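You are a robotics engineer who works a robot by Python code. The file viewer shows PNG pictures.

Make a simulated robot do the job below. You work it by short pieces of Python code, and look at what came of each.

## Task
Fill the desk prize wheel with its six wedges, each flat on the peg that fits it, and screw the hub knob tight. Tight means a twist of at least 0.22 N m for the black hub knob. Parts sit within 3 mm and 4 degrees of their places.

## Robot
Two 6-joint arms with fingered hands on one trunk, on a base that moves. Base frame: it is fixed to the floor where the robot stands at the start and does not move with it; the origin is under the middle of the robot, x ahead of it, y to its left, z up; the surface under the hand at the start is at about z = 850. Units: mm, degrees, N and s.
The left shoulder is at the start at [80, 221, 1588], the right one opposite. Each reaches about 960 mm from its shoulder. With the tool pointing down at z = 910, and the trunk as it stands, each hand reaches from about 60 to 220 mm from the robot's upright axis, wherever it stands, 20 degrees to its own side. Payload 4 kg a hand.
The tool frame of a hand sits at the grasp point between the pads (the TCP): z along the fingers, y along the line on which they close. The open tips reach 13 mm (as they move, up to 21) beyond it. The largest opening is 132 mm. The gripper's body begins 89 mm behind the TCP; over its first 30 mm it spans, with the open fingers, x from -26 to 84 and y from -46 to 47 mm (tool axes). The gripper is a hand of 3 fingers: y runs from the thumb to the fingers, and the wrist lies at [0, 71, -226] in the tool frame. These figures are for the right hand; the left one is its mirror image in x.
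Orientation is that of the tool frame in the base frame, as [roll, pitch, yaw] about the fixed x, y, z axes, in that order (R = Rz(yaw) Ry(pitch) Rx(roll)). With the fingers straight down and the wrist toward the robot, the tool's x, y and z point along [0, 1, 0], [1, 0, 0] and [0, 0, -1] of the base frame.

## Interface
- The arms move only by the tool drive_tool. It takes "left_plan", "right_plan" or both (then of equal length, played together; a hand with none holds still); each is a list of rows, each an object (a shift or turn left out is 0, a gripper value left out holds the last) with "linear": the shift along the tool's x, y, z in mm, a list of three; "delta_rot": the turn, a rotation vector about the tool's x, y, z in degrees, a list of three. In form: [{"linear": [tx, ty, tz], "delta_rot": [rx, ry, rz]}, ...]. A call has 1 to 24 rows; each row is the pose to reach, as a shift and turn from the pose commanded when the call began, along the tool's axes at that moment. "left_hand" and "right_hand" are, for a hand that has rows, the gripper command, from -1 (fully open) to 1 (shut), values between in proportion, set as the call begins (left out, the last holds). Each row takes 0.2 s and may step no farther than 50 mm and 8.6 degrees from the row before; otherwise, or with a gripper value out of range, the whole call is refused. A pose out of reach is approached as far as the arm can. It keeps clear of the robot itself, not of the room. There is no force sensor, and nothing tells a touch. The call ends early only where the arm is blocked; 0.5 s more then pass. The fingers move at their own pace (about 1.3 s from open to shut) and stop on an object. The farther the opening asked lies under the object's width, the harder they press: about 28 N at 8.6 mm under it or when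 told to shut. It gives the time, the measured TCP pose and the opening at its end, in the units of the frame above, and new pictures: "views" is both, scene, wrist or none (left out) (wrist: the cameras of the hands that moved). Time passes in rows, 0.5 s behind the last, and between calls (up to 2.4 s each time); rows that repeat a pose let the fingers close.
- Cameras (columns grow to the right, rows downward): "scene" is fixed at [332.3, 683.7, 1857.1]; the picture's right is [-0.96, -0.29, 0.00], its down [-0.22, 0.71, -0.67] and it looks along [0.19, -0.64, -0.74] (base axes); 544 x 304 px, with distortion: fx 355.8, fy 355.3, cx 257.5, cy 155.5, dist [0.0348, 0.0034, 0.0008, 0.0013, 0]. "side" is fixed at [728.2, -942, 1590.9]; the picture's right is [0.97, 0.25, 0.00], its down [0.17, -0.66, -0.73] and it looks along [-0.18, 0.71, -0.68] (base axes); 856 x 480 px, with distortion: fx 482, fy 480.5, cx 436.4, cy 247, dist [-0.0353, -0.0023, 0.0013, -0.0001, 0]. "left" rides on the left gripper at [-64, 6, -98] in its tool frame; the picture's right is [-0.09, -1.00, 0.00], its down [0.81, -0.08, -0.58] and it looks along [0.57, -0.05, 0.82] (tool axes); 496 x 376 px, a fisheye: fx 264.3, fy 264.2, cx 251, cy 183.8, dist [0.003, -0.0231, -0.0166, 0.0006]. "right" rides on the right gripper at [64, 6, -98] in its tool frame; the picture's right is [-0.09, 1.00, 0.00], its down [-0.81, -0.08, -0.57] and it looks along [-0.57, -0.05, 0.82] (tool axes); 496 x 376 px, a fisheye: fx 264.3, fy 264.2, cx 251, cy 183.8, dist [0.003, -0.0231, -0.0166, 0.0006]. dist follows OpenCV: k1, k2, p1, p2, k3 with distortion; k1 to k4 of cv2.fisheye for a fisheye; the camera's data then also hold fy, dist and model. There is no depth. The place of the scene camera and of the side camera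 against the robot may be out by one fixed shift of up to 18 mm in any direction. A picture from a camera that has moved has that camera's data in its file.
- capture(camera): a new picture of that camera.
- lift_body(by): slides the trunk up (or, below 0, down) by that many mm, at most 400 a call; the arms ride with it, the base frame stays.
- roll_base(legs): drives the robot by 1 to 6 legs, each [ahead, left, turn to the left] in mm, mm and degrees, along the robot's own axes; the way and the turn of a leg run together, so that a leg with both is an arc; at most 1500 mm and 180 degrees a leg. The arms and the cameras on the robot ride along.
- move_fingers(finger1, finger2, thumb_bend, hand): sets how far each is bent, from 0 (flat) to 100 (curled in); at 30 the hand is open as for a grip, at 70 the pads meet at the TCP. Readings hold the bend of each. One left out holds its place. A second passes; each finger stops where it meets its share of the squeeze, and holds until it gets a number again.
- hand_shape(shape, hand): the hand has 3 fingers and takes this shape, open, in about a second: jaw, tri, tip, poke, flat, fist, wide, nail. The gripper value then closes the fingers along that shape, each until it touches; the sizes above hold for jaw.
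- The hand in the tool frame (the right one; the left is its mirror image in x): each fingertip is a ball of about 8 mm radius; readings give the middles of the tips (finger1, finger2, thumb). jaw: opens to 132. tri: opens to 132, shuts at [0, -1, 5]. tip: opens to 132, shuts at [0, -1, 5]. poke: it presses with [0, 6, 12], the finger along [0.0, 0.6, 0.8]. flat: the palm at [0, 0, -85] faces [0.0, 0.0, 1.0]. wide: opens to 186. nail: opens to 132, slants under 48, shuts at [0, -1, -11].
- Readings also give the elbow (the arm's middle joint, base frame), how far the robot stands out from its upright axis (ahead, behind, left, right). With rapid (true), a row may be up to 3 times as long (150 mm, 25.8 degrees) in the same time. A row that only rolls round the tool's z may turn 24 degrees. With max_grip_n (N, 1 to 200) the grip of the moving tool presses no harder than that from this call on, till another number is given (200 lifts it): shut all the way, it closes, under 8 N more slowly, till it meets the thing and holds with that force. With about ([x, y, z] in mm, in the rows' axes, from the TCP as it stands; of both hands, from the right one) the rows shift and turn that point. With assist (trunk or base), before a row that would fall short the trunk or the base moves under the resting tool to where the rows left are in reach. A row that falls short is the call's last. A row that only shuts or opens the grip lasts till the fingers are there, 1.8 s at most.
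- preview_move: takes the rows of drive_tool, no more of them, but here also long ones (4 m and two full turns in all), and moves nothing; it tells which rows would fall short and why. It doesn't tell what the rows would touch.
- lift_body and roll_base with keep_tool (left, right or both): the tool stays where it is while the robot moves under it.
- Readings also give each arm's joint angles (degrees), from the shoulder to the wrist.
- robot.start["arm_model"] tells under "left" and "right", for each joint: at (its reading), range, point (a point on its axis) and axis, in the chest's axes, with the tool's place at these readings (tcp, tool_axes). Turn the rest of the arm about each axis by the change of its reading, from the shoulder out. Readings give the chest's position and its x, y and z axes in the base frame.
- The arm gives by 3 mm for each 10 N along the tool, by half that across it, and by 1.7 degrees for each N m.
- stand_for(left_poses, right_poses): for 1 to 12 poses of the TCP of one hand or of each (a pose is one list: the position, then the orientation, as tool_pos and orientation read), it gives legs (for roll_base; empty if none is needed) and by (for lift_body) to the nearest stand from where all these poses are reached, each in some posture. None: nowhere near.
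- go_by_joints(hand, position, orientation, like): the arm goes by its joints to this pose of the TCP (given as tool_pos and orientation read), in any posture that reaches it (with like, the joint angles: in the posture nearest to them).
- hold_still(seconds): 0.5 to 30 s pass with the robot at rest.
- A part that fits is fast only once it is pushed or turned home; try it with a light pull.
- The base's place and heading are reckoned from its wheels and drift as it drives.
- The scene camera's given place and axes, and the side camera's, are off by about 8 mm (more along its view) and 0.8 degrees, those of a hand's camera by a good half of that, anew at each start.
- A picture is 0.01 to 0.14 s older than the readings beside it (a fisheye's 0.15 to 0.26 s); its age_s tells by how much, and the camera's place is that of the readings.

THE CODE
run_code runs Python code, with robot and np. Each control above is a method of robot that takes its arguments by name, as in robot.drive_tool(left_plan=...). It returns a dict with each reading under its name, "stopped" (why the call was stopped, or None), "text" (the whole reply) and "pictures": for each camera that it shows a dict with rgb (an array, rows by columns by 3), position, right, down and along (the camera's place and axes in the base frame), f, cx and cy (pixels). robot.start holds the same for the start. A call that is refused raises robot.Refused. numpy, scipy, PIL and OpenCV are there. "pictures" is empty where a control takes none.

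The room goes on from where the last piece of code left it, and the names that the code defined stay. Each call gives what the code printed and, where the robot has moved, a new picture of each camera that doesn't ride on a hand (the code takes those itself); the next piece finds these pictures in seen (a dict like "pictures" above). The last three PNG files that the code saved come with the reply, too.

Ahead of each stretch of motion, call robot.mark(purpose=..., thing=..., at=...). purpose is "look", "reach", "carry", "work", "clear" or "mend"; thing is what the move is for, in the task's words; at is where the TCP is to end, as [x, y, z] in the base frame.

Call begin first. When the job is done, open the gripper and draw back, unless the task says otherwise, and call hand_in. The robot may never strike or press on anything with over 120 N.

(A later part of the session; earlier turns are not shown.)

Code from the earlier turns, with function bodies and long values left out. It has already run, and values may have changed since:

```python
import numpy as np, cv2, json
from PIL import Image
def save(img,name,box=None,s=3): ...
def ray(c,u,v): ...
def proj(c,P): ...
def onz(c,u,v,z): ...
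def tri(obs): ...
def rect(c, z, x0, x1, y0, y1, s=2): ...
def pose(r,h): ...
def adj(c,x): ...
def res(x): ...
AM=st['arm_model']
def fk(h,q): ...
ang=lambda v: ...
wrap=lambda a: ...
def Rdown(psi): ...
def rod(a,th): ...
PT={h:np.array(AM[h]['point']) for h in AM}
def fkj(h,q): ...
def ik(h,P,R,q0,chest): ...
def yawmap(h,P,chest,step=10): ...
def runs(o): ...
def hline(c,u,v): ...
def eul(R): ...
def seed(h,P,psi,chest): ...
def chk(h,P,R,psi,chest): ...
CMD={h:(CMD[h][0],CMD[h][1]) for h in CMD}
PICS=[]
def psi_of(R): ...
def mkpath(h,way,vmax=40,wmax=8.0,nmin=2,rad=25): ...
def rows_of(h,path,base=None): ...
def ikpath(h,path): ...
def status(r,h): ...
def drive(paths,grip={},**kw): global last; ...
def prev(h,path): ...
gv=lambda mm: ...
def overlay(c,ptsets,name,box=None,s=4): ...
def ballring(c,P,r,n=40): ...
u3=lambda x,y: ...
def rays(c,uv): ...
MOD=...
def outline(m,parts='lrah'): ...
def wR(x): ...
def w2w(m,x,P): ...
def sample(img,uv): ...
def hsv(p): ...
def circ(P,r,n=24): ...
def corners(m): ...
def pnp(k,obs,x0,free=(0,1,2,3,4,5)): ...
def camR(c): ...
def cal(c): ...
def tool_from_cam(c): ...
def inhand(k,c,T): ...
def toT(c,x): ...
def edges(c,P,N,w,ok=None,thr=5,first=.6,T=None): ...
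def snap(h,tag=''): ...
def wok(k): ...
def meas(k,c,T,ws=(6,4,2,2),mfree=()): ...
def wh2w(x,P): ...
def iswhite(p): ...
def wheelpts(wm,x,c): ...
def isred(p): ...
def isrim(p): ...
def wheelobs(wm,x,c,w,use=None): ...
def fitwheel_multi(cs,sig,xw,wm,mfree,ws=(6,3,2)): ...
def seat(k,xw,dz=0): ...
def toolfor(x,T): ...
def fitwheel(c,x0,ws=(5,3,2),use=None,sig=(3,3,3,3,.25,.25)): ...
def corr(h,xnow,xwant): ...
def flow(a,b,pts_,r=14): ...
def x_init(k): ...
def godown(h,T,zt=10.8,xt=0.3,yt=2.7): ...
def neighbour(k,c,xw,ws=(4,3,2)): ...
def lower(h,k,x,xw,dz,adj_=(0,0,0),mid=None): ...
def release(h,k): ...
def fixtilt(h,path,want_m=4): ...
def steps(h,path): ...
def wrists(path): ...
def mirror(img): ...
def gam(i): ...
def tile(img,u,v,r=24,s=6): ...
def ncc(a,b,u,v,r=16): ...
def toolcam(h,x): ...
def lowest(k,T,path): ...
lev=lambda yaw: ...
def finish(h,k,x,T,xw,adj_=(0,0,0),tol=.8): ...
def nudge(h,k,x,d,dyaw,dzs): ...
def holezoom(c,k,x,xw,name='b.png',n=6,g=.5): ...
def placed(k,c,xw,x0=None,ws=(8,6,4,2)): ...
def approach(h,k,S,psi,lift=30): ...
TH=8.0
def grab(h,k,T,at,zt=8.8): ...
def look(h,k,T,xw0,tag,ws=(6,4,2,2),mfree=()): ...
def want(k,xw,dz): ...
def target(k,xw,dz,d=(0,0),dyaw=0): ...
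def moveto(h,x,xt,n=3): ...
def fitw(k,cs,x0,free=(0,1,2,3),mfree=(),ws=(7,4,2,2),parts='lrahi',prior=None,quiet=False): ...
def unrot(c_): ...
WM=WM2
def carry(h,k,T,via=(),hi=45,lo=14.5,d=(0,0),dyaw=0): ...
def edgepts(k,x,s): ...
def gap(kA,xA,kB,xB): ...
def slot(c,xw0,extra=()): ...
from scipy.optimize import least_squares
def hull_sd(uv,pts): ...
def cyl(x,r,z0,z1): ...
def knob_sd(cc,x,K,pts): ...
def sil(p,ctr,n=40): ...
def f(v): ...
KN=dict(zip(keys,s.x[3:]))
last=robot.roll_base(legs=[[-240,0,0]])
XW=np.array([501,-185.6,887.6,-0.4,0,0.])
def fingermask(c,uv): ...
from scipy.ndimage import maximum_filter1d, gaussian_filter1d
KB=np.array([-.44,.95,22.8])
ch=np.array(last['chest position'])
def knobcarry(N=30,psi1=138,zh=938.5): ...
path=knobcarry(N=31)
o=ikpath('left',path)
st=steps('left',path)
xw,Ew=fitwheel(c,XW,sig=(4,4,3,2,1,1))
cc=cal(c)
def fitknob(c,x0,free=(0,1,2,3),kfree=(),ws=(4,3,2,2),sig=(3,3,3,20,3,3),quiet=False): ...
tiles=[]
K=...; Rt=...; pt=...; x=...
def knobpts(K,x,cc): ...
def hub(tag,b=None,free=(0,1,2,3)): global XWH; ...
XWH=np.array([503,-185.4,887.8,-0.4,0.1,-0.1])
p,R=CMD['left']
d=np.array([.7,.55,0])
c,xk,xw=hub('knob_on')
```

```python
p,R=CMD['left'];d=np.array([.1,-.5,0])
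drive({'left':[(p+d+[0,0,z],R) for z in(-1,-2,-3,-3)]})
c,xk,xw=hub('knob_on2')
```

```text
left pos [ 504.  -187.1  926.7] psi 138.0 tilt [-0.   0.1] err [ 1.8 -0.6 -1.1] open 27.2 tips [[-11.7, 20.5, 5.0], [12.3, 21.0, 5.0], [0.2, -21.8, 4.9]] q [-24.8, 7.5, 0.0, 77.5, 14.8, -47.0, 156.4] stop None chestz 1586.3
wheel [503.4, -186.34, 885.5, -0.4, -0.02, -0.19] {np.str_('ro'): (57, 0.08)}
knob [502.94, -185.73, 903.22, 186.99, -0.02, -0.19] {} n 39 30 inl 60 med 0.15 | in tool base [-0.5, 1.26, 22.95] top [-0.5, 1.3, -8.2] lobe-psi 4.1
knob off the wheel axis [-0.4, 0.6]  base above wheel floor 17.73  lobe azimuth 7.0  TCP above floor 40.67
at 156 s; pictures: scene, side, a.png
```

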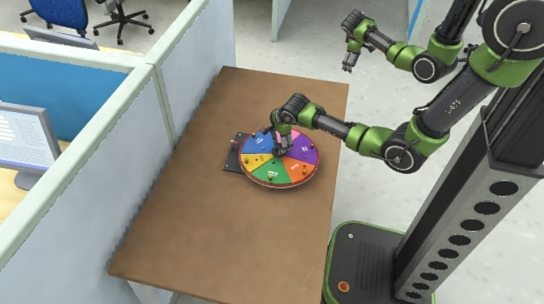

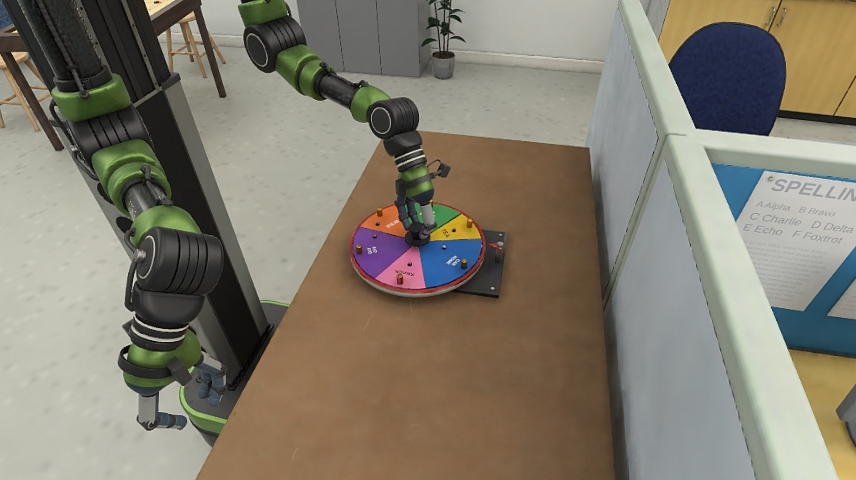

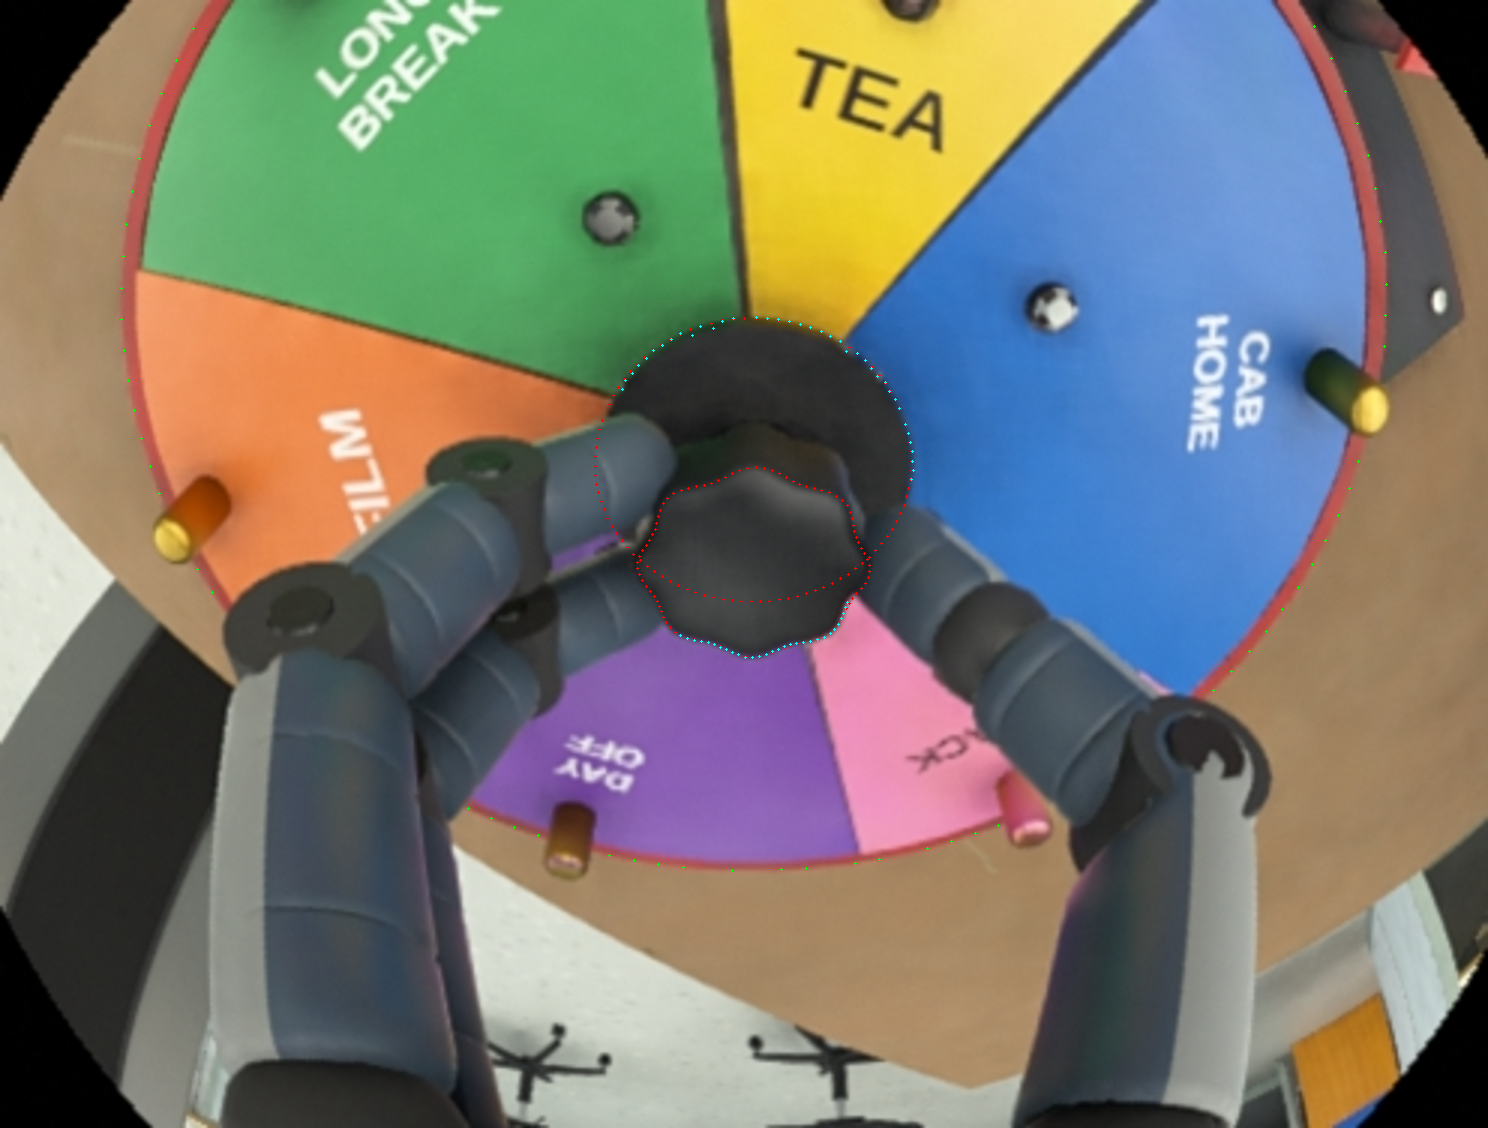

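```python
p,R=CMD['left'];d=np.array([.2,-.3,0])
drive({'left':[(p+d+[0,0,z],R) for z in(-1.3,-2.6,-3.9,-5.2,-5.2)]})
c,xk,xw=hub('knob_on3')
```

```text
left pos [ 502.6 -188.1  922.8] psi 138.1 tilt [0.1 0.2] err [ 0.2 -1.3  0.2] open 27.2 tips [[-11.6, 21.7, 5.0], [12.3, 21.0, 5.0], [0.2, -21.8, 4.9]] q [-24.8, 7.7, 0.0, 76.5, 15.0, -46.3, 156.2] stop None chestz 1588.1
wheel [503.64, -185.69, 885.95, -0.4, -0.04, -0.12] {np.str_('ro'): (61, 0.12)}
knob [502.67, -185.53, 898.99, 143.49, -0.04, -0.12] {} n 39 31 inl 61 med 0.12 | in tool base [-0.45, 1.6, 23.0] top [-0.47, 1.66, -8.15] lobe-psi 5.5
knob off the wheel axis [-0.94, 0.15]  base above wheel floor 13.05  lobe azimuth 8.5  TCP above floor 36.05
at 157 s; pictures: scene, side, a.png
```

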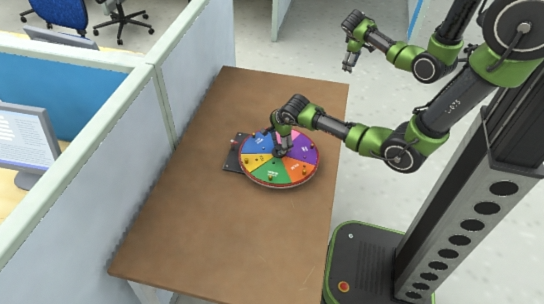

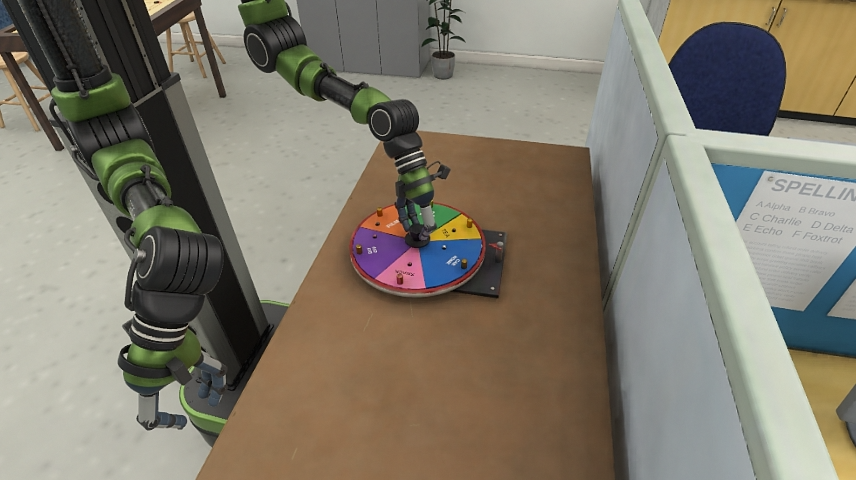

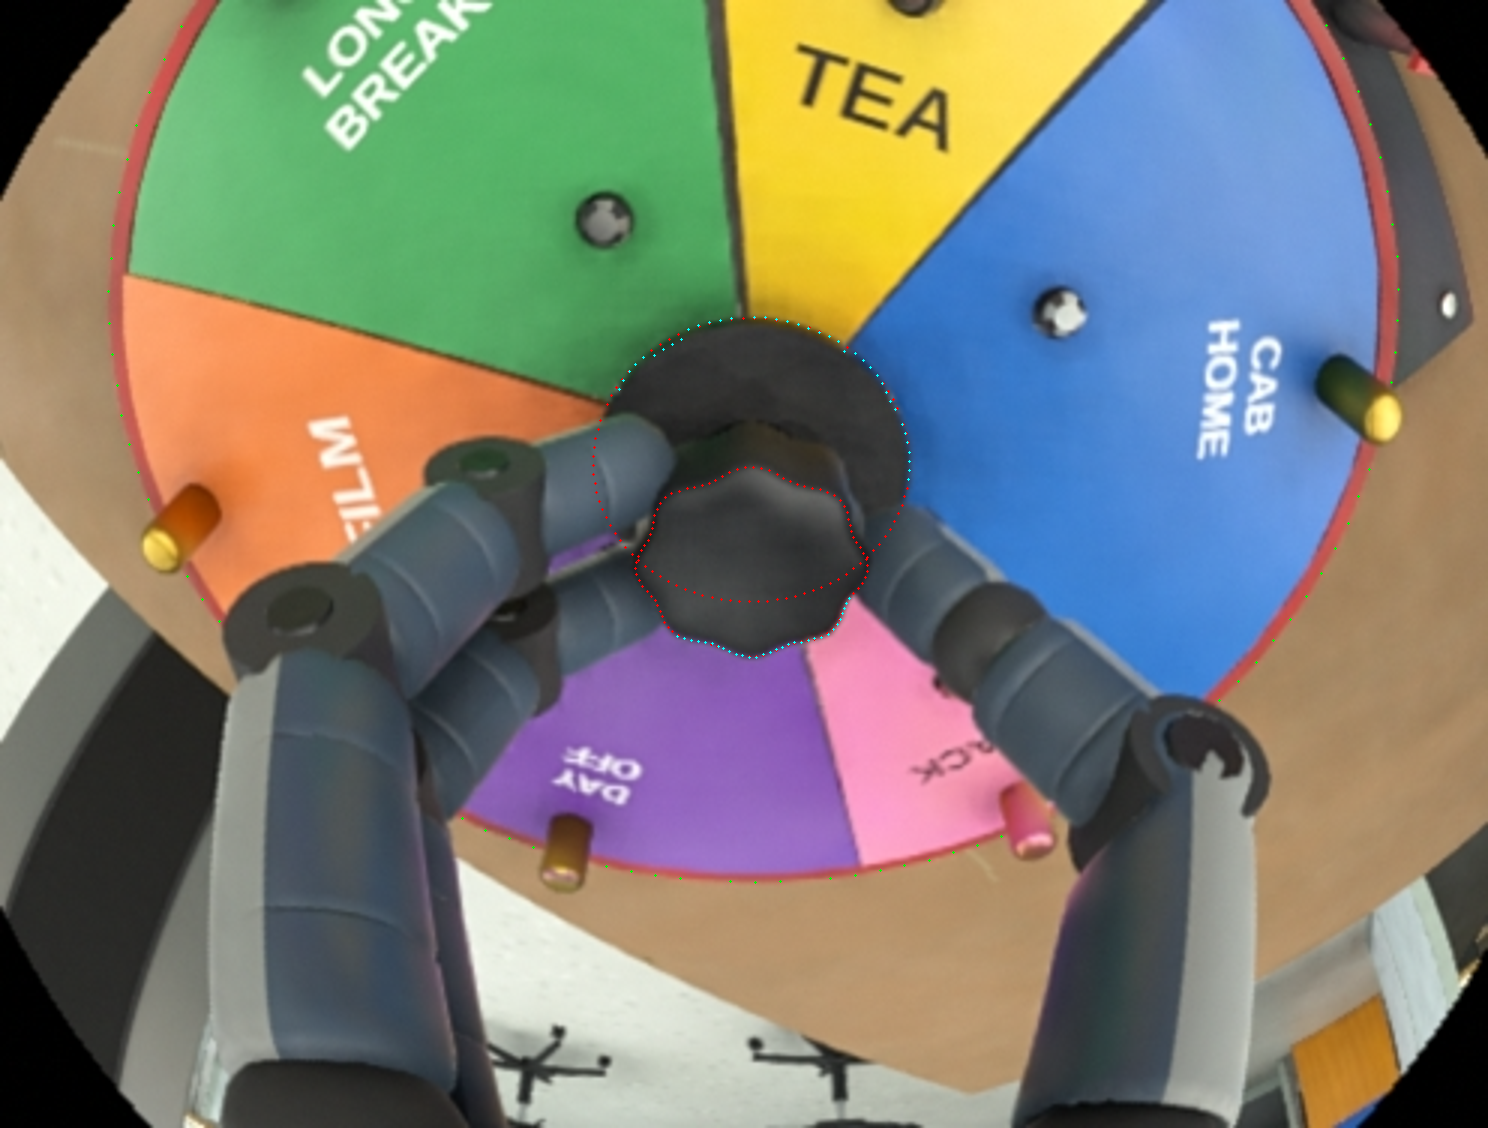

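```python
AX=np.array([0,1.6,0.])
def roll(h,angles,dzs,grip=None,**kw):
    """turn about the knob's axis (positive = clockwise from above) and advance along it"""
    global last
    p,R=CMD[h];rows=[{'linear':[0.,0.,float(z)],'delta_rot':[0.,0.,float(a)]} for a,z in zip(angles,dzs)]
    a=dict(kw);a[h+'_plan']=rows;a['about']=[float(v) for v in AX]
    if grip is not None:a[h+'_hand']=grip
    last=robot.drive_tool(**a)
    R1=R@rod(np.array([0,0,1.]),np.radians(angles[-1]));CMD[h]=(p+R@AX-R1@AX+R[:,2]*dzs[-1],R1)
    if last['stopped']: print('STOPPED',last['text']);CMD[h]=pose(last,h)
    status(last,h)
def ease(total,n,ramp=2.5):
    w=np.minimum(np.minimum(np.arange(1,n+1)/ramp,1),np.arange(n,0,-1)/ramp);return total*np.cumsum(w)/w.sum()
def wheelyaw(c,xw):
    """turn of the wheel, from the pegs' holes and the wedge edges that the camera sees"""
    out={}
    for k in MOD:
        x0=want(k,xw,0)
        try:
            x,m,ob=fitw(k,[cal(c)],x0,(0,1,3),(),ws=(5,3,2),parts='lrh',prior=(x0,np.array([3,3,3,3,3,3.])),quiet=True)
            if ob[0][3].sum()>25: out[k]=round(float(wrap(ang(x[:3]-xw[:3])-ang(x0[:3]-xw[:3]))),1)
        except Exception as e: pass
    print('stud azimuths against the start',out)
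wheelyaw(c,xw)
robot.mark(purpose='work',thing='black hub knob',at=[503,-186,918])
A=ease(80,8);Z=np.minimum(np.arange(1,9)*.7,2.0)+A/360*1.5
try: roll('left',list(A)+[A[-1]],list(Z)+[Z[-1]])
except robot.Refused as e:
    print('refused',e);A=ease(80,12);Z=np.minimum(np.arange(1,13)*.7,2.0)+A/360*1.5;roll('left',list(A)+[A[-1]],list(Z)+[Z[-1]])
c,xk,xw=hub('turn1a');wheelyaw(c,xw)
```

```text
stud azimuths against the start {'green': 1.2, 'orange': -0.5, 'yellow': 0.1, 'blue': -1.2, 'purple': -0.3, 'pink': -0.9}
left pos [ 502.  -187.4  922.5] psi 58.3 tilt [0.1 0.1] err [ 1.6 -0.3  2.2] open 27.2 tips [[-11.6, 21.7, 5.0], [12.3, 21.0, 5.0], [0.2, -21.8, 4.9]] q [-19.3, 21.6, 0.0, 57.1, 38.7, -89.0, 73.3] stop None chestz 1588.0
wheel [502.7, -185.11, 885.95, -0.4, -0.45, 0.02] {np.str_('ro'): (42, 0.1)}
knob [502.36, -184.94, 898.47, 109.78, -0.45, 0.02] {} n 39 31 inl 59 med 0.19 | in tool base [-0.02, 1.44, 22.94] top [0.11, 1.75, -8.21] lobe-psi 6.5
knob off the wheel axis [-0.35, 0.08]  base above wheel floor 12.52  lobe azimuth 19.8  TCP above floor 35.45
stud azimuths against the start {'green': 0.1, 'orange': -0.3, 'yellow': -1.1, 'blue': -2.2, 'purple': -0.8, 'pink': -1.1}
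at 159 s; pictures: scene, side, a.png
```

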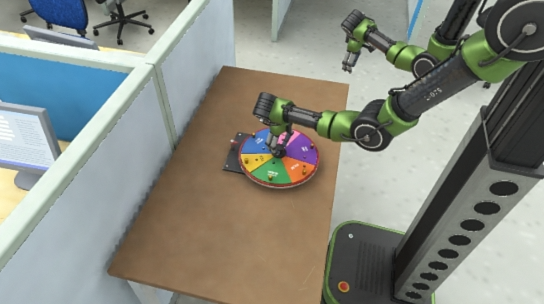

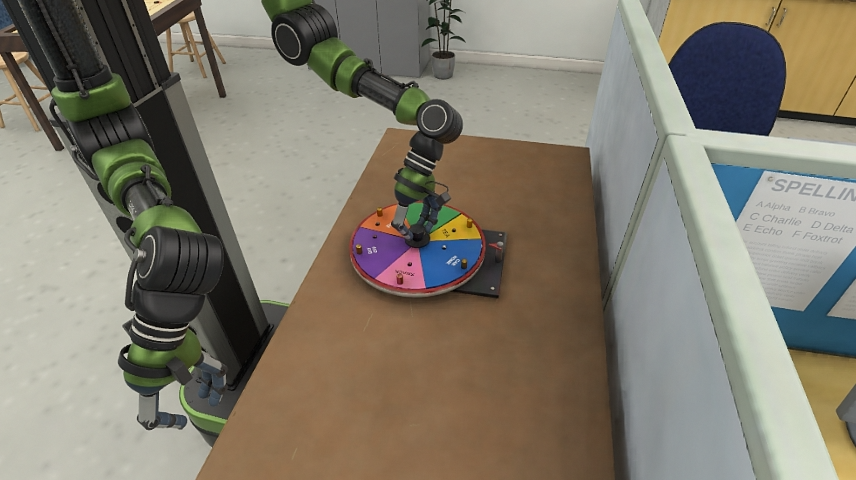

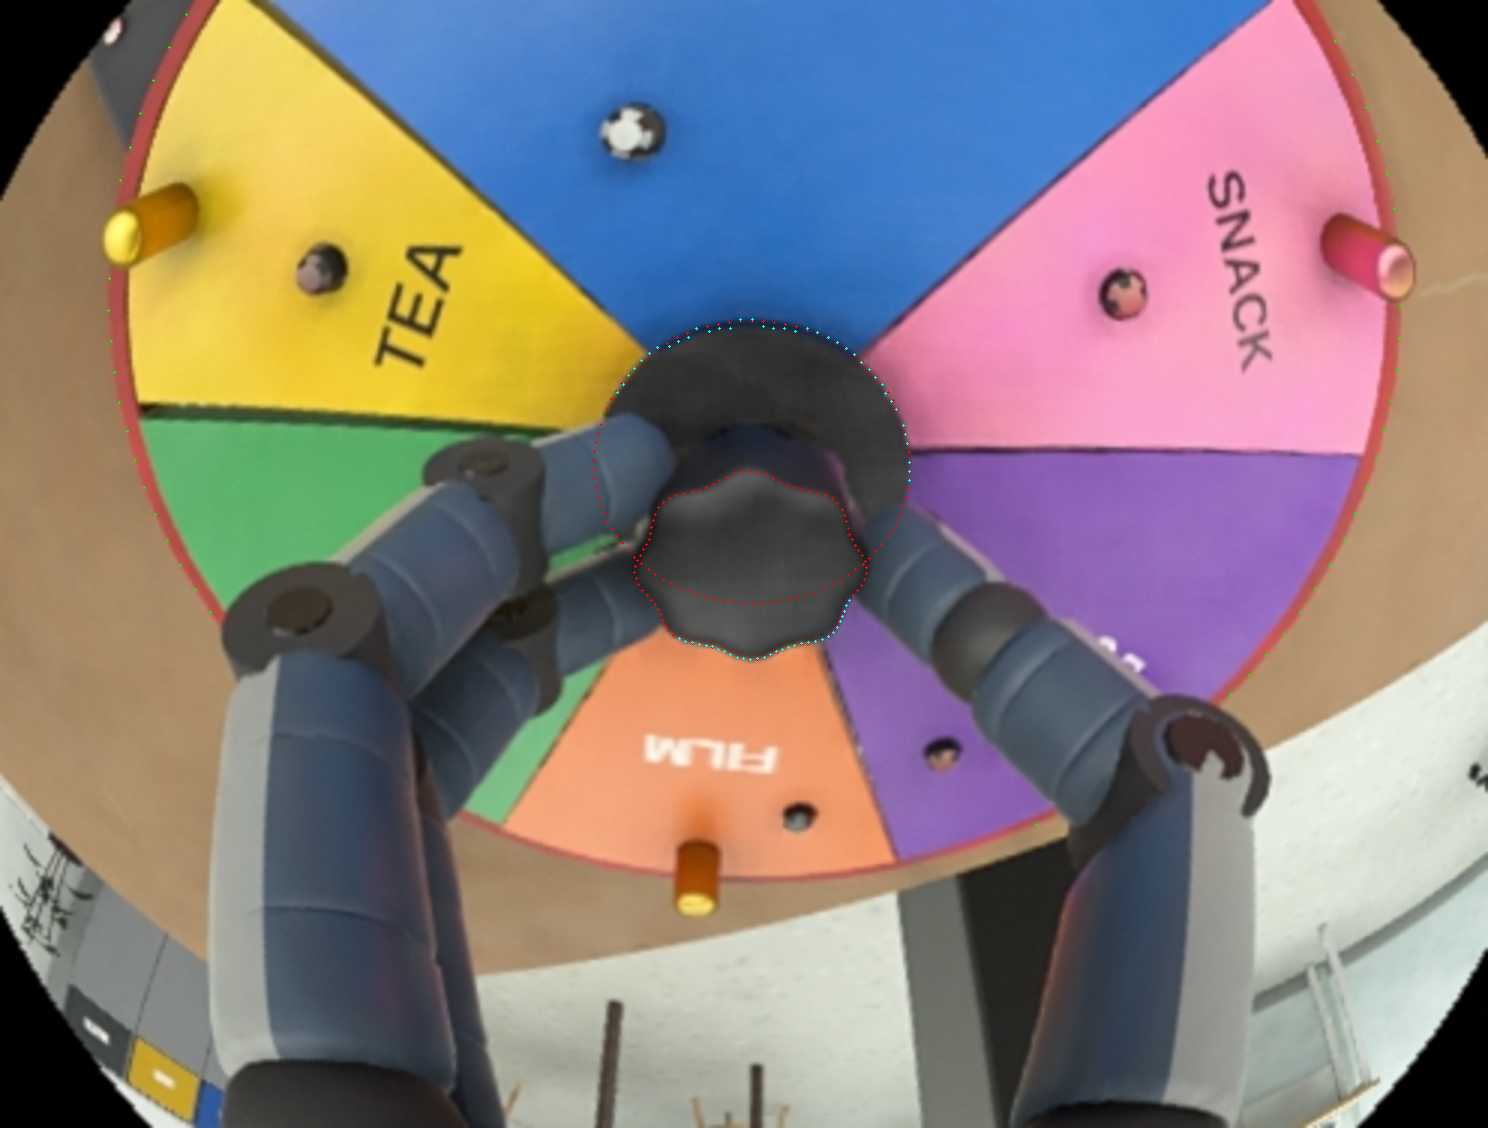

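```python
p,R=CMD['left'];print(p,psi_of(R))
tot=psi_of(R)+194;A=ease(tot,19);print(np.diff(A).max())
o=ikpath('left',[(p,R@rod(np.array([0,0,1.]),np.radians(a))) for a in A]);print(o[:,-2].max(),o[:,-1].min(),o[-1]);assert o[:,-1].min()>4
roll('left',list(A)+[A[-1]],[0]*20)
c,xk,xw=hub('turn1b');wheelyaw(c,xw)
```

```text
[ 500.4 -187.1  920.3] 57.99999999999999
14.48275862068968
Traceback (most recent call last):
  File "code116", line 3, in <module>
    o=ikpath('left',[(p,R@rod(np.array([0,0,1.]),np.radians(a))) for a in A]);print(o[:,-2].max(),o[:,-1].min(),o[-1]);assert o[:,-1].min()>4
  File "code12", line 32, in ikpath
    q,e,m,ps=ik(h,p,R,q,ch);out.append(np.r_[q[J6],e,m])
             ~~^^^^^^^^^^^^
  File "code7", line 20, in ik
    p,r,J,ps=fkj(h,q);e=np.r_[P-p,300*Rot.from_matrix(R@r.T).as_rotvec()]
             ~~~^^^^^
  File "code7", line 13, in fkj
    a=AX[h][i];p=PT[h][i];ps.append(R@p+t);ax.append(R@a)
      ~~^^^
IndexError: only integers, slices (`:`), ellipsis (`...`), numpy.newaxis (`None`) and integer or boolean arrays are valid indices
at 159 s; pictures: none, as the robot has not moved
```

```python
KAX=np.array([0,1.6,0.])
AX={h:np.array(AM[h]['axis'],float) for h in('left','right')};AX={h:a/np.linalg.norm(a,axis=1,keepdims=True) for h,a in AX.items()}
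print(fkj('left',np.array(last['left_joint angles']))[0]+last['chest position'],last['left_tool_pos'])
def roll(h,angles,dzs,grip=None,**kw):
    """turn about the knob's axis (positive = clockwise from above) and advance along it"""
    global last
    p,R=CMD[h];rows=[{'linear':[0.,0.,float(z)],'delta_rot':[0.,0.,float(a)]} for a,z in zip(angles,dzs)]
    o=ikpath(h,[(p+R[:,2]*z,R@rod(np.array([0,0,1.]),np.radians(a))) for a,z in zip(angles,dzs)]);assert o[:,-1].min()>3.5 and o[:,-2].max()<1,o
    a=dict(kw);a[h+'_plan']=rows;a['about']=[float(v) for v in KAX]
    if grip is not None:a[h+'_hand']=grip
    last=robot.drive_tool(**a)
    R1=R@rod(np.array([0,0,1.]),np.radians(angles[-1]));CMD[h]=(p+R@KAX-R1@KAX+R[:,2]*dzs[-1],R1)
    if last['stopped']: print('STOPPED',last['text']);CMD[h]=pose(last,h)
    status(last,h)
p,R=CMD['left'];A=ease(psi_of(R)+194,19)
roll('left',list(A)+[A[-1]],[0]*20)
c,xk,xw=hub('turn1b');wheelyaw(c,xw)
```

```text
code117:2: RuntimeWarning: invalid value encountered in divide
  AX={h:np.array(AM[h]['axis'],float) for h in('left','right')};AX={h:a/np.linalg.norm(a,axis=1,keepdims=True) for h,a in AX.items()}
[ 498.7 -187.3  924.7] [502.0, -187.4, 922.5]
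left pos [ 504.1 -188.1  921.2] psi 166.0 tilt [-0.1 -0.2] err [ 1.3 -2.   0.9] open 27.3 tips [[-12.3, 21.3, 4.2], [12.8, 20.0, 5.1], [0.2, -21.8, 4.9]] q [-29.1, 7.9, 0.0, 76.0, -13.4, -45.7, -158.6] stop None chestz 1587.5
wheel [503.26, -184.72, 887.34, -0.4, -0.04, -0.28] {np.str_('ro'): (57, 0.12)}
knob [502.66, -184.87, 899.31, 217.96, -0.04, -0.28] {} n 41 30 inl 66 med 0.14 | in tool base [-0.7, 1.51, 22.61] top [-0.57, 1.69, -8.54] lobe-psi 7.0
knob off the wheel axis [-0.54, -0.16]  base above wheel floor 11.97  lobe azimuth 38.0  TCP above floor 34.58
stud azimuths against the start {'green': 0.3, 'orange': -0.4, 'yellow': -1.0, 'blue': -2.4, 'purple': -0.8, 'pink': -1.5}
at 163 s; pictures: scene, side, a.png
```

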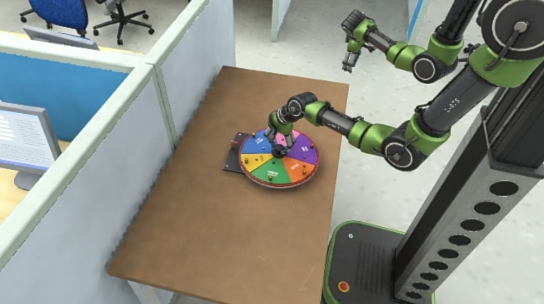

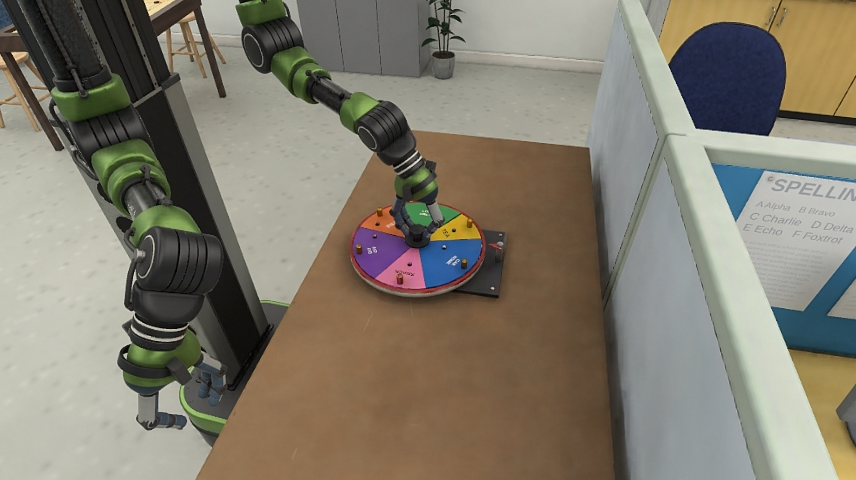

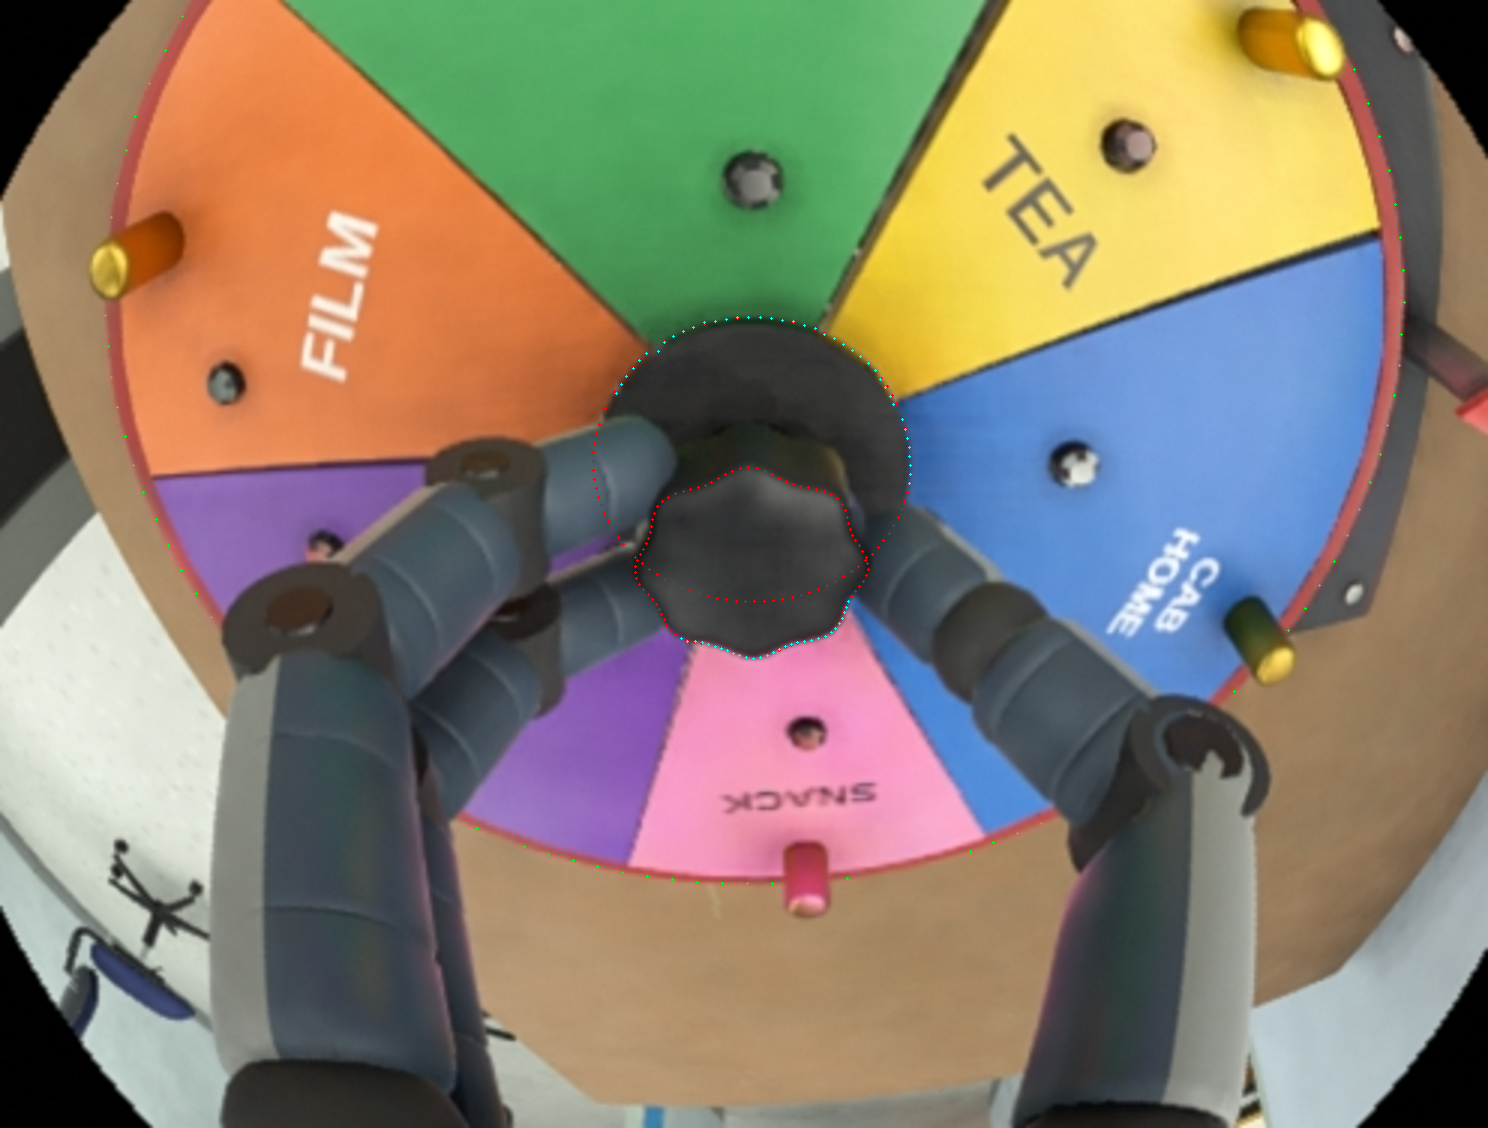

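```python
AX={h:np.nan_to_num(a) for h,a in AX.items()}
def handmask(c):
    im=c['rgb'].astype(int);H,W=im.shape[:2];m=np.zeros((H,W),np.uint8)
    for poly in([(228,136),(228,160),(212,180),(226,208),(190,226),(188,240),(152,275),(166,376),(66,376),(72,200),(110,186),(140,160),(140,144),(182,144),(205,135)],
                [(284,172),(305,166),(350,200),(388,230),(410,230),(428,255),(418,376),(338,376),(354,290),(356,274),(322,240),(308,222),(282,198)]):
        cv2.fillPoly(m,[np.array(poly,np.int32)],1)
    return cv2.dilate(m,np.ones((7,7),np.uint8))>0
def wedge_edges(k,c,x,w,xk):
    cc=cal(c);m=MOD[k];P,N,L=outline(m,'lrh');Pw=w2w(m,x,P);Nw=N@wR(x).T
    E,n,V=edges(cc,Pw,Nw,w,wok(k),first=.3);uv=proj(cc,Pw);hm=handmask(c);iu=np.clip(uv.round().astype(int),0,[495,375])
    V&=~hm[iu[:,1],iu[:,0]];V&=knob_sd(cc,xk,KN,uv)>4
    wall=((proj(cc,Pw-TH*wR(x)[:,2])-uv)*n).sum(1)
    return cc,E,n,V,L,wall
def survey(items,yaw=None,show=True):
    out={};ims=[[] for _ in items]
    for k in MOD:
        m=MOD[k];d=np.zeros(3)
        def X(xw,d):
            x0=want(k,xw,0);a=np.radians(x0[3]);x=x0.copy();x[:2]+=d[0]*np.array([np.cos(a),np.sin(a)])+d[1]*np.array([-np.sin(a),np.cos(a)]);x[3]+=d[2];return x
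        for w in(6,4,3,2):
            ob=[wedge_edges(k,c,X(xw,d),w,xk) for c,xk,xw in items]
            def f(v): return np.concatenate([(((proj(cc,w2w(m,X(xw,v),outline(m,'lrh')[0]))-E)*n).sum(1)*np.where((wall>.7)&(L!='h'),.3,1))[V] for (cc,E,n,V,L,wall),(c,xk,xw) in zip(ob,items)])
            s=least_squares(f,d,loss='cauchy',f_scale=max(.3,w/6));d=s.x
        out[k]=d
        for im,(c,xk,xw) in zip(ims,items): im.append(w2w(m,X(xw,d),outline(m,'lrah')[0]));im.append(circ(X(xw,d)[:3]+[0,0,18],6))
        lat=lambda r:d[1]+np.radians(d[2])*(r-m['sx']);rc=2/3*m['R']*np.sin(np.radians(m['a']))/np.radians(m['a'])
        print('%-7s n %3d med %.2f  radial %5.2f  yaw %5.2f  lateral: apex %5.2f hole %5.2f centroid %5.2f stud %5.2f'%(k,len(s.fun),np.median(abs(s.fun)),d[0],d[2],lat(0),lat(m['hx']),lat(rc),d[1]))
    if show: overlay(cal(items[-1][0]),[np.vstack(ims[-1])],'a.png',None,3)
    return out
def item(tag,yaw):
    c=[q for q in PICS if q['tag']==tag][0];pt,Rt=tool_from_cam(c);xw,_=fitwheel(c,XWH,sig=(4,4,3,.01,1,1),use=['ro']);xw[3]=yaw
    return c,np.r_[pt+Rt@KB,0,0,0],xw
IT=[item(t,-1.2) for t in('knob_on3','turn1a','turn1b')]
for it in IT: survey([it]);print()
tiles=[]
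for c_,_,xw_ in IT:
    row=[]
    for k in MOD:
        pg=wh2w(xw_,[WM[k+'x'],WM[k+'y'],WM['hp']])[0];u,v=proj(cal(c_),pg[None])[0].round().astype(int)
        row.append(overlay(cal(c_),[circ(pg,3.8)],None,(u-14,v-14,u+14,v+14),9))
    tiles.append(np.hstack(row))
Image.fromarray(np.vstack(tiles)).save('b.png')
```

```text
wheel [503.64, -185.69, 885.95, -0.4, -0.04, -0.12] {np.str_('ro'): (61, 0.12)}
wheel [502.7, -185.11, 885.95, -0.4, -0.45, 0.02] {np.str_('ro'): (42, 0.1)}
wheel [503.26, -184.72, 887.34, -0.4, -0.04, -0.28] {np.str_('ro'): (57, 0.12)}
green   n  74 med 0.09  radial  0.43  yaw  1.98  lateral: apex -0.08 hole  1.63 centroid  2.95 stud  4.28
orange  n  23 med 0.02  radial -29.79  yaw  1.79  lateral: apex 12.15 hole 15.42 centroid 14.96 stud 16.09
yellow  n  47 med 0.10  radial -0.97  yaw  0.98  lateral: apex -0.25 hole  1.26 centroid  1.30 stud  1.91
blue    n  49 med 0.10  radial -1.07  yaw -0.84  lateral: apex  0.70 hole -0.16 centroid -0.53 stud -1.14
purple  n   1 med 0.00  radial -59.39  yaw  3.24  lateral: apex -56.22 hole -51.35 centroid -51.35 stud -49.08
numpy/_core/fromnumeric.py:3860: RuntimeWarning: Mean of empty slice.
  return _methods._mean(a, axis=axis, dtype=dtype,
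numpy/_core/_methods.py:144: RuntimeWarning: invalid value encountered in scalar divide
  ret = ret.dtype.type(ret / rcount)
pink    n   0 med nan  radial -153.55  yaw -0.48  lateral: apex 66.04 hole 65.41 centroid 65.27 stud 64.97

green   n  34 med 0.12  radial -0.13  yaw  2.11  lateral: apex -2.42 hole -0.60 centroid  0.81 stud  2.22
orange  n  65 med 0.05  radial  0.78  yaw  0.84  lateral: apex -0.98 hole  0.55 centroid  0.33 stud  0.86
yellow  n  79 med 0.05  radial -0.43  yaw  0.29  lateral: apex -1.25 hole -0.80 centroid -0.79 stud -0.61
blue    n  79 med 0.17  radial -0.23  yaw -1.40  lateral: apex  0.43 hole -1.01 centroid -1.63 stud -2.65
purple  n  76 med 0.11  radial  0.57  yaw -0.09  lateral: apex  0.38 hole  0.24 centroid  0.24 stud  0.18
pink    n  89 med 0.08  radial  0.91  yaw -0.31  lateral: apex  0.13 hole -0.28 centroid -0.37 stud -0.57

green   n  71 med 0.17  radial  0.13  yaw  1.16  lateral: apex -0.11 hole  0.89 centroid  1.67 stud  2.45
orange  n  76 med 0.08  radial  1.06  yaw  0.71  lateral: apex -0.78 hole  0.53 centroid  0.34 stud  0.80
yellow  n  77 med 0.09  radial -0.82  yaw  0.08  lateral: apex -0.48 hole -0.36 centroid -0.36 stud -0.31
blue    n  55 med 0.25  radial -0.97  yaw -1.85  lateral: apex  0.63 hole -1.27 centroid -2.10 stud -3.45
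purple  n  56 med 0.13  radial  0.27  yaw -0.18  lateral: apex  0.49 hole  0.22 centroid  0.22 stud  0.09
pink    n  81 med 0.09  radial  0.74  yaw -0.75  lateral: apex  0.13 hole -0.84 centroid -1.06 stud -1.53
at 163 s; pictures: a.png, b.png
```

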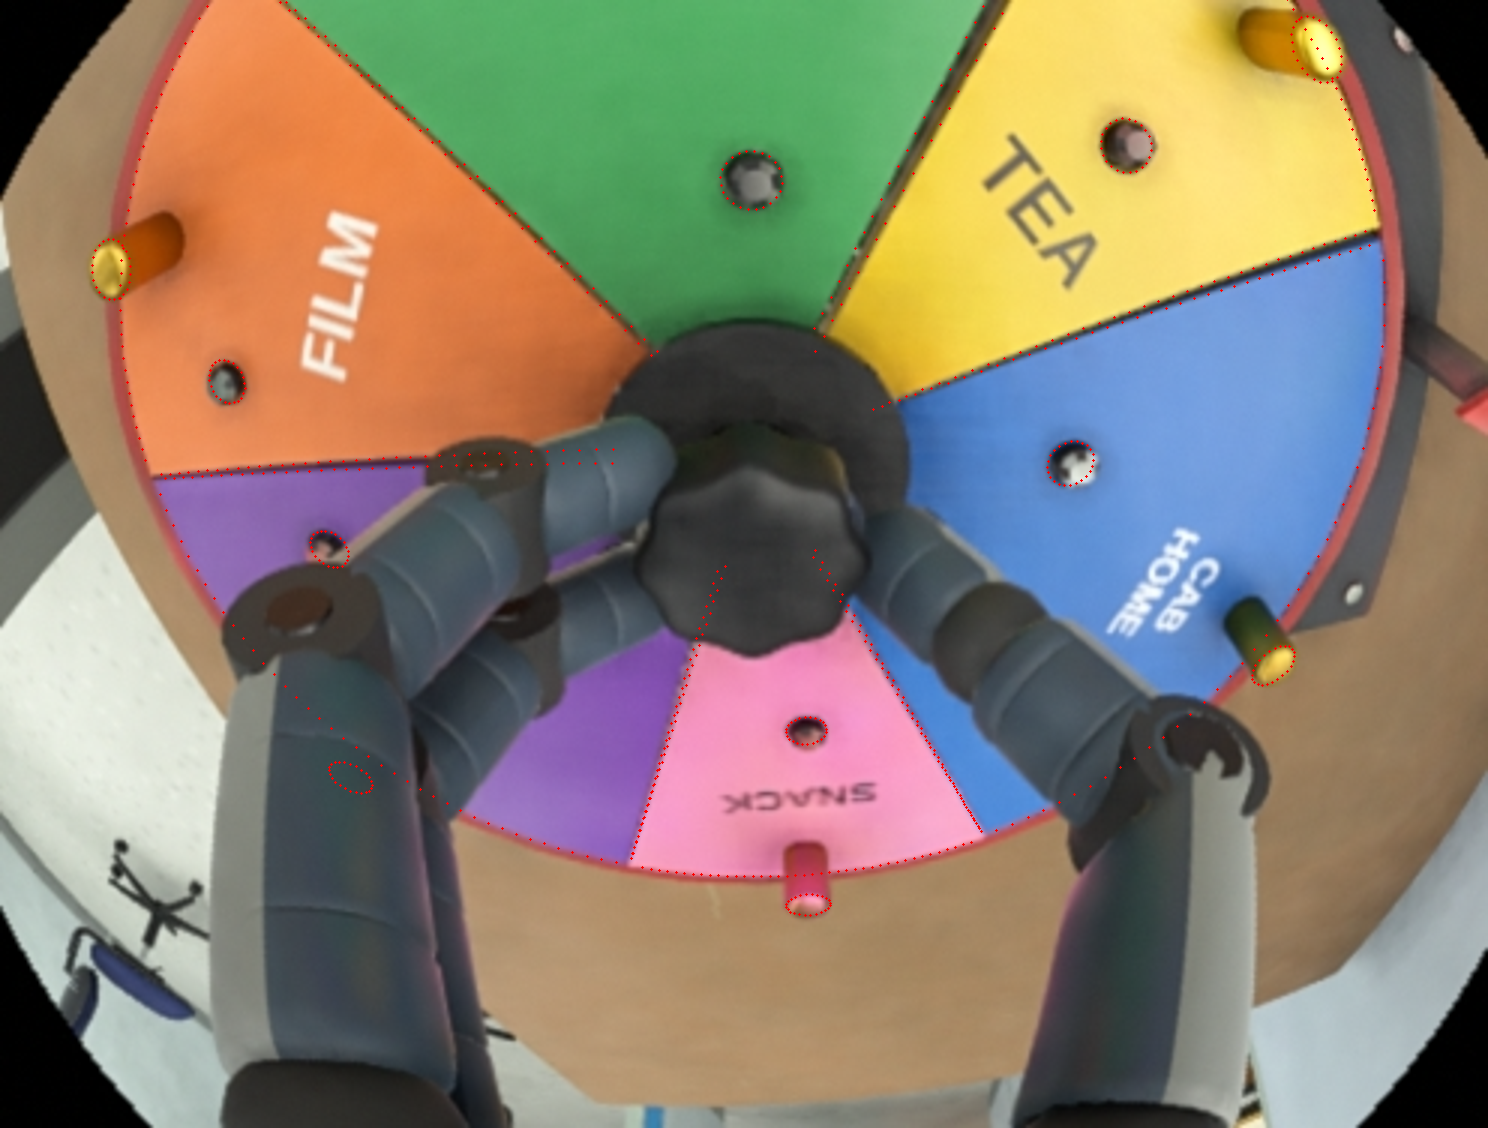

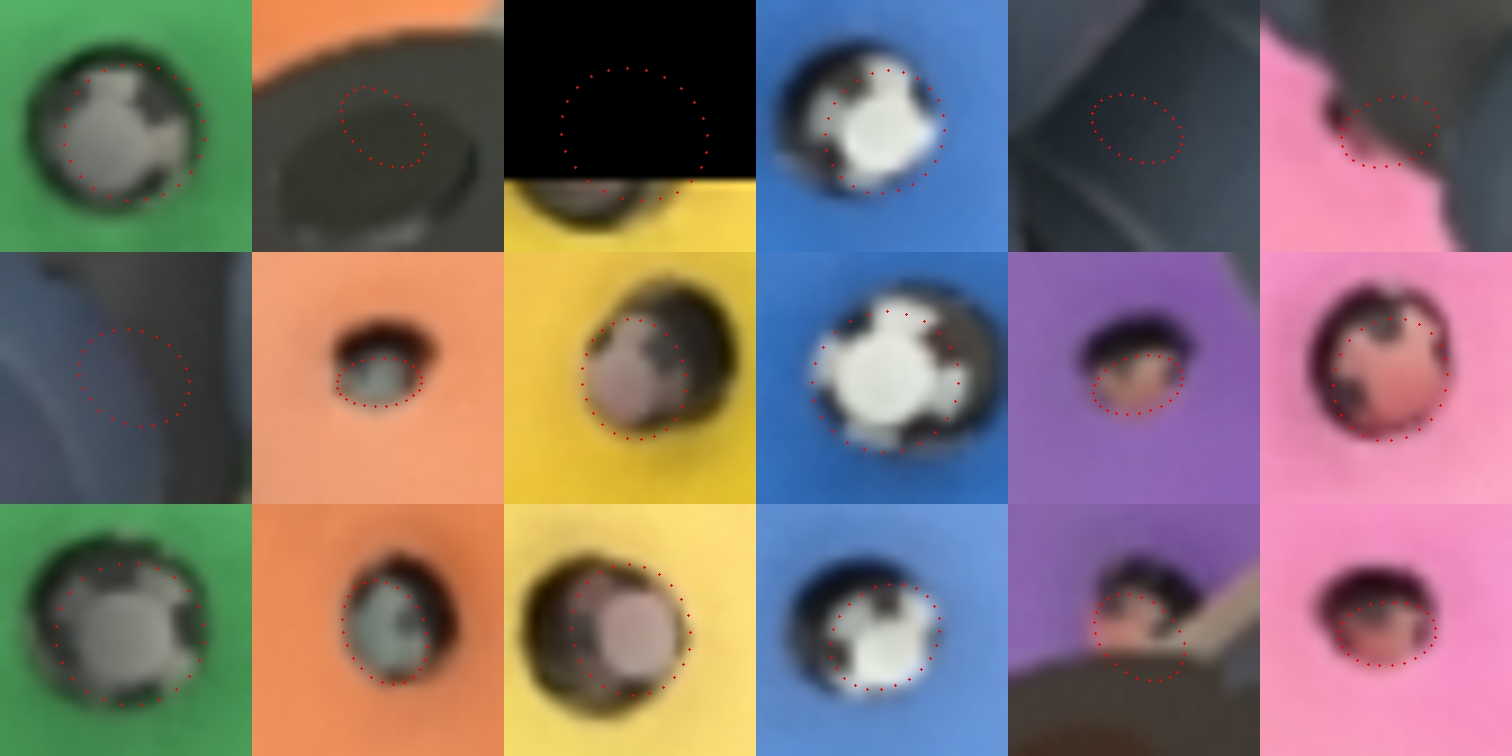

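```python
def windback(tot=332,op=48):
    robot.mark(purpose='reach',thing='black hub knob',at=CMD['left'][0].round(0).tolist())
    A=-ease(tot,16,2.2);assert np.abs(np.diff(A)).max()<23.9
    roll('left',[0]+list(A),[0]*17,grip=gv(op))
def stroke(tot=332,n=21,force=14,pitch=1.25):
    robot.mark(purpose='work',thing='black hub knob',at=(CMD['left'][0]-[0,0,1]).round(0).tolist())
    A=ease(tot,n,2.2)
    roll('left',[0]+list(A)+[A[-1]],[0]+list(A/360*pitch)+[tot/360*pitch],grip=1,max_grip_n=force)
windback()
c,xk,xw=hub('open2',KB-[0,0,1])
```

```text
left pos [ 502.7 -186.6  919.9] psi 137.9 tilt [-0.1 -0.1] err [ 0.3  0.2 -0.4] open 48.4 tips [[-11.9, 31.7, 5.1], [11.8, 32.8, 5.2], [0.8, -32.9, 3.9]] q [-24.5, 7.5, 0.0, 76.2, 15.8, -46.0, 155.4] stop None chestz 1587.3
wheel [502.44, -184.75, 885.56, -0.4, -0.06, -0.1] {np.str_('ro'): (57, 0.14)}
knob [501.5, -184.6, 897.73, 173.07, -0.06, -0.1] {} n 54 49 inl 96 med 0.14 | in tool base [-0.42, 1.23, 21.49] top [-0.31, 1.23, -9.66] lobe-psi -9.8
knob off the wheel axis [-0.92, 0.14]  base above wheel floor 12.17  lobe azimuth 38.1  TCP above floor 33.66
at 169 s; pictures: scene, side, a.png
```

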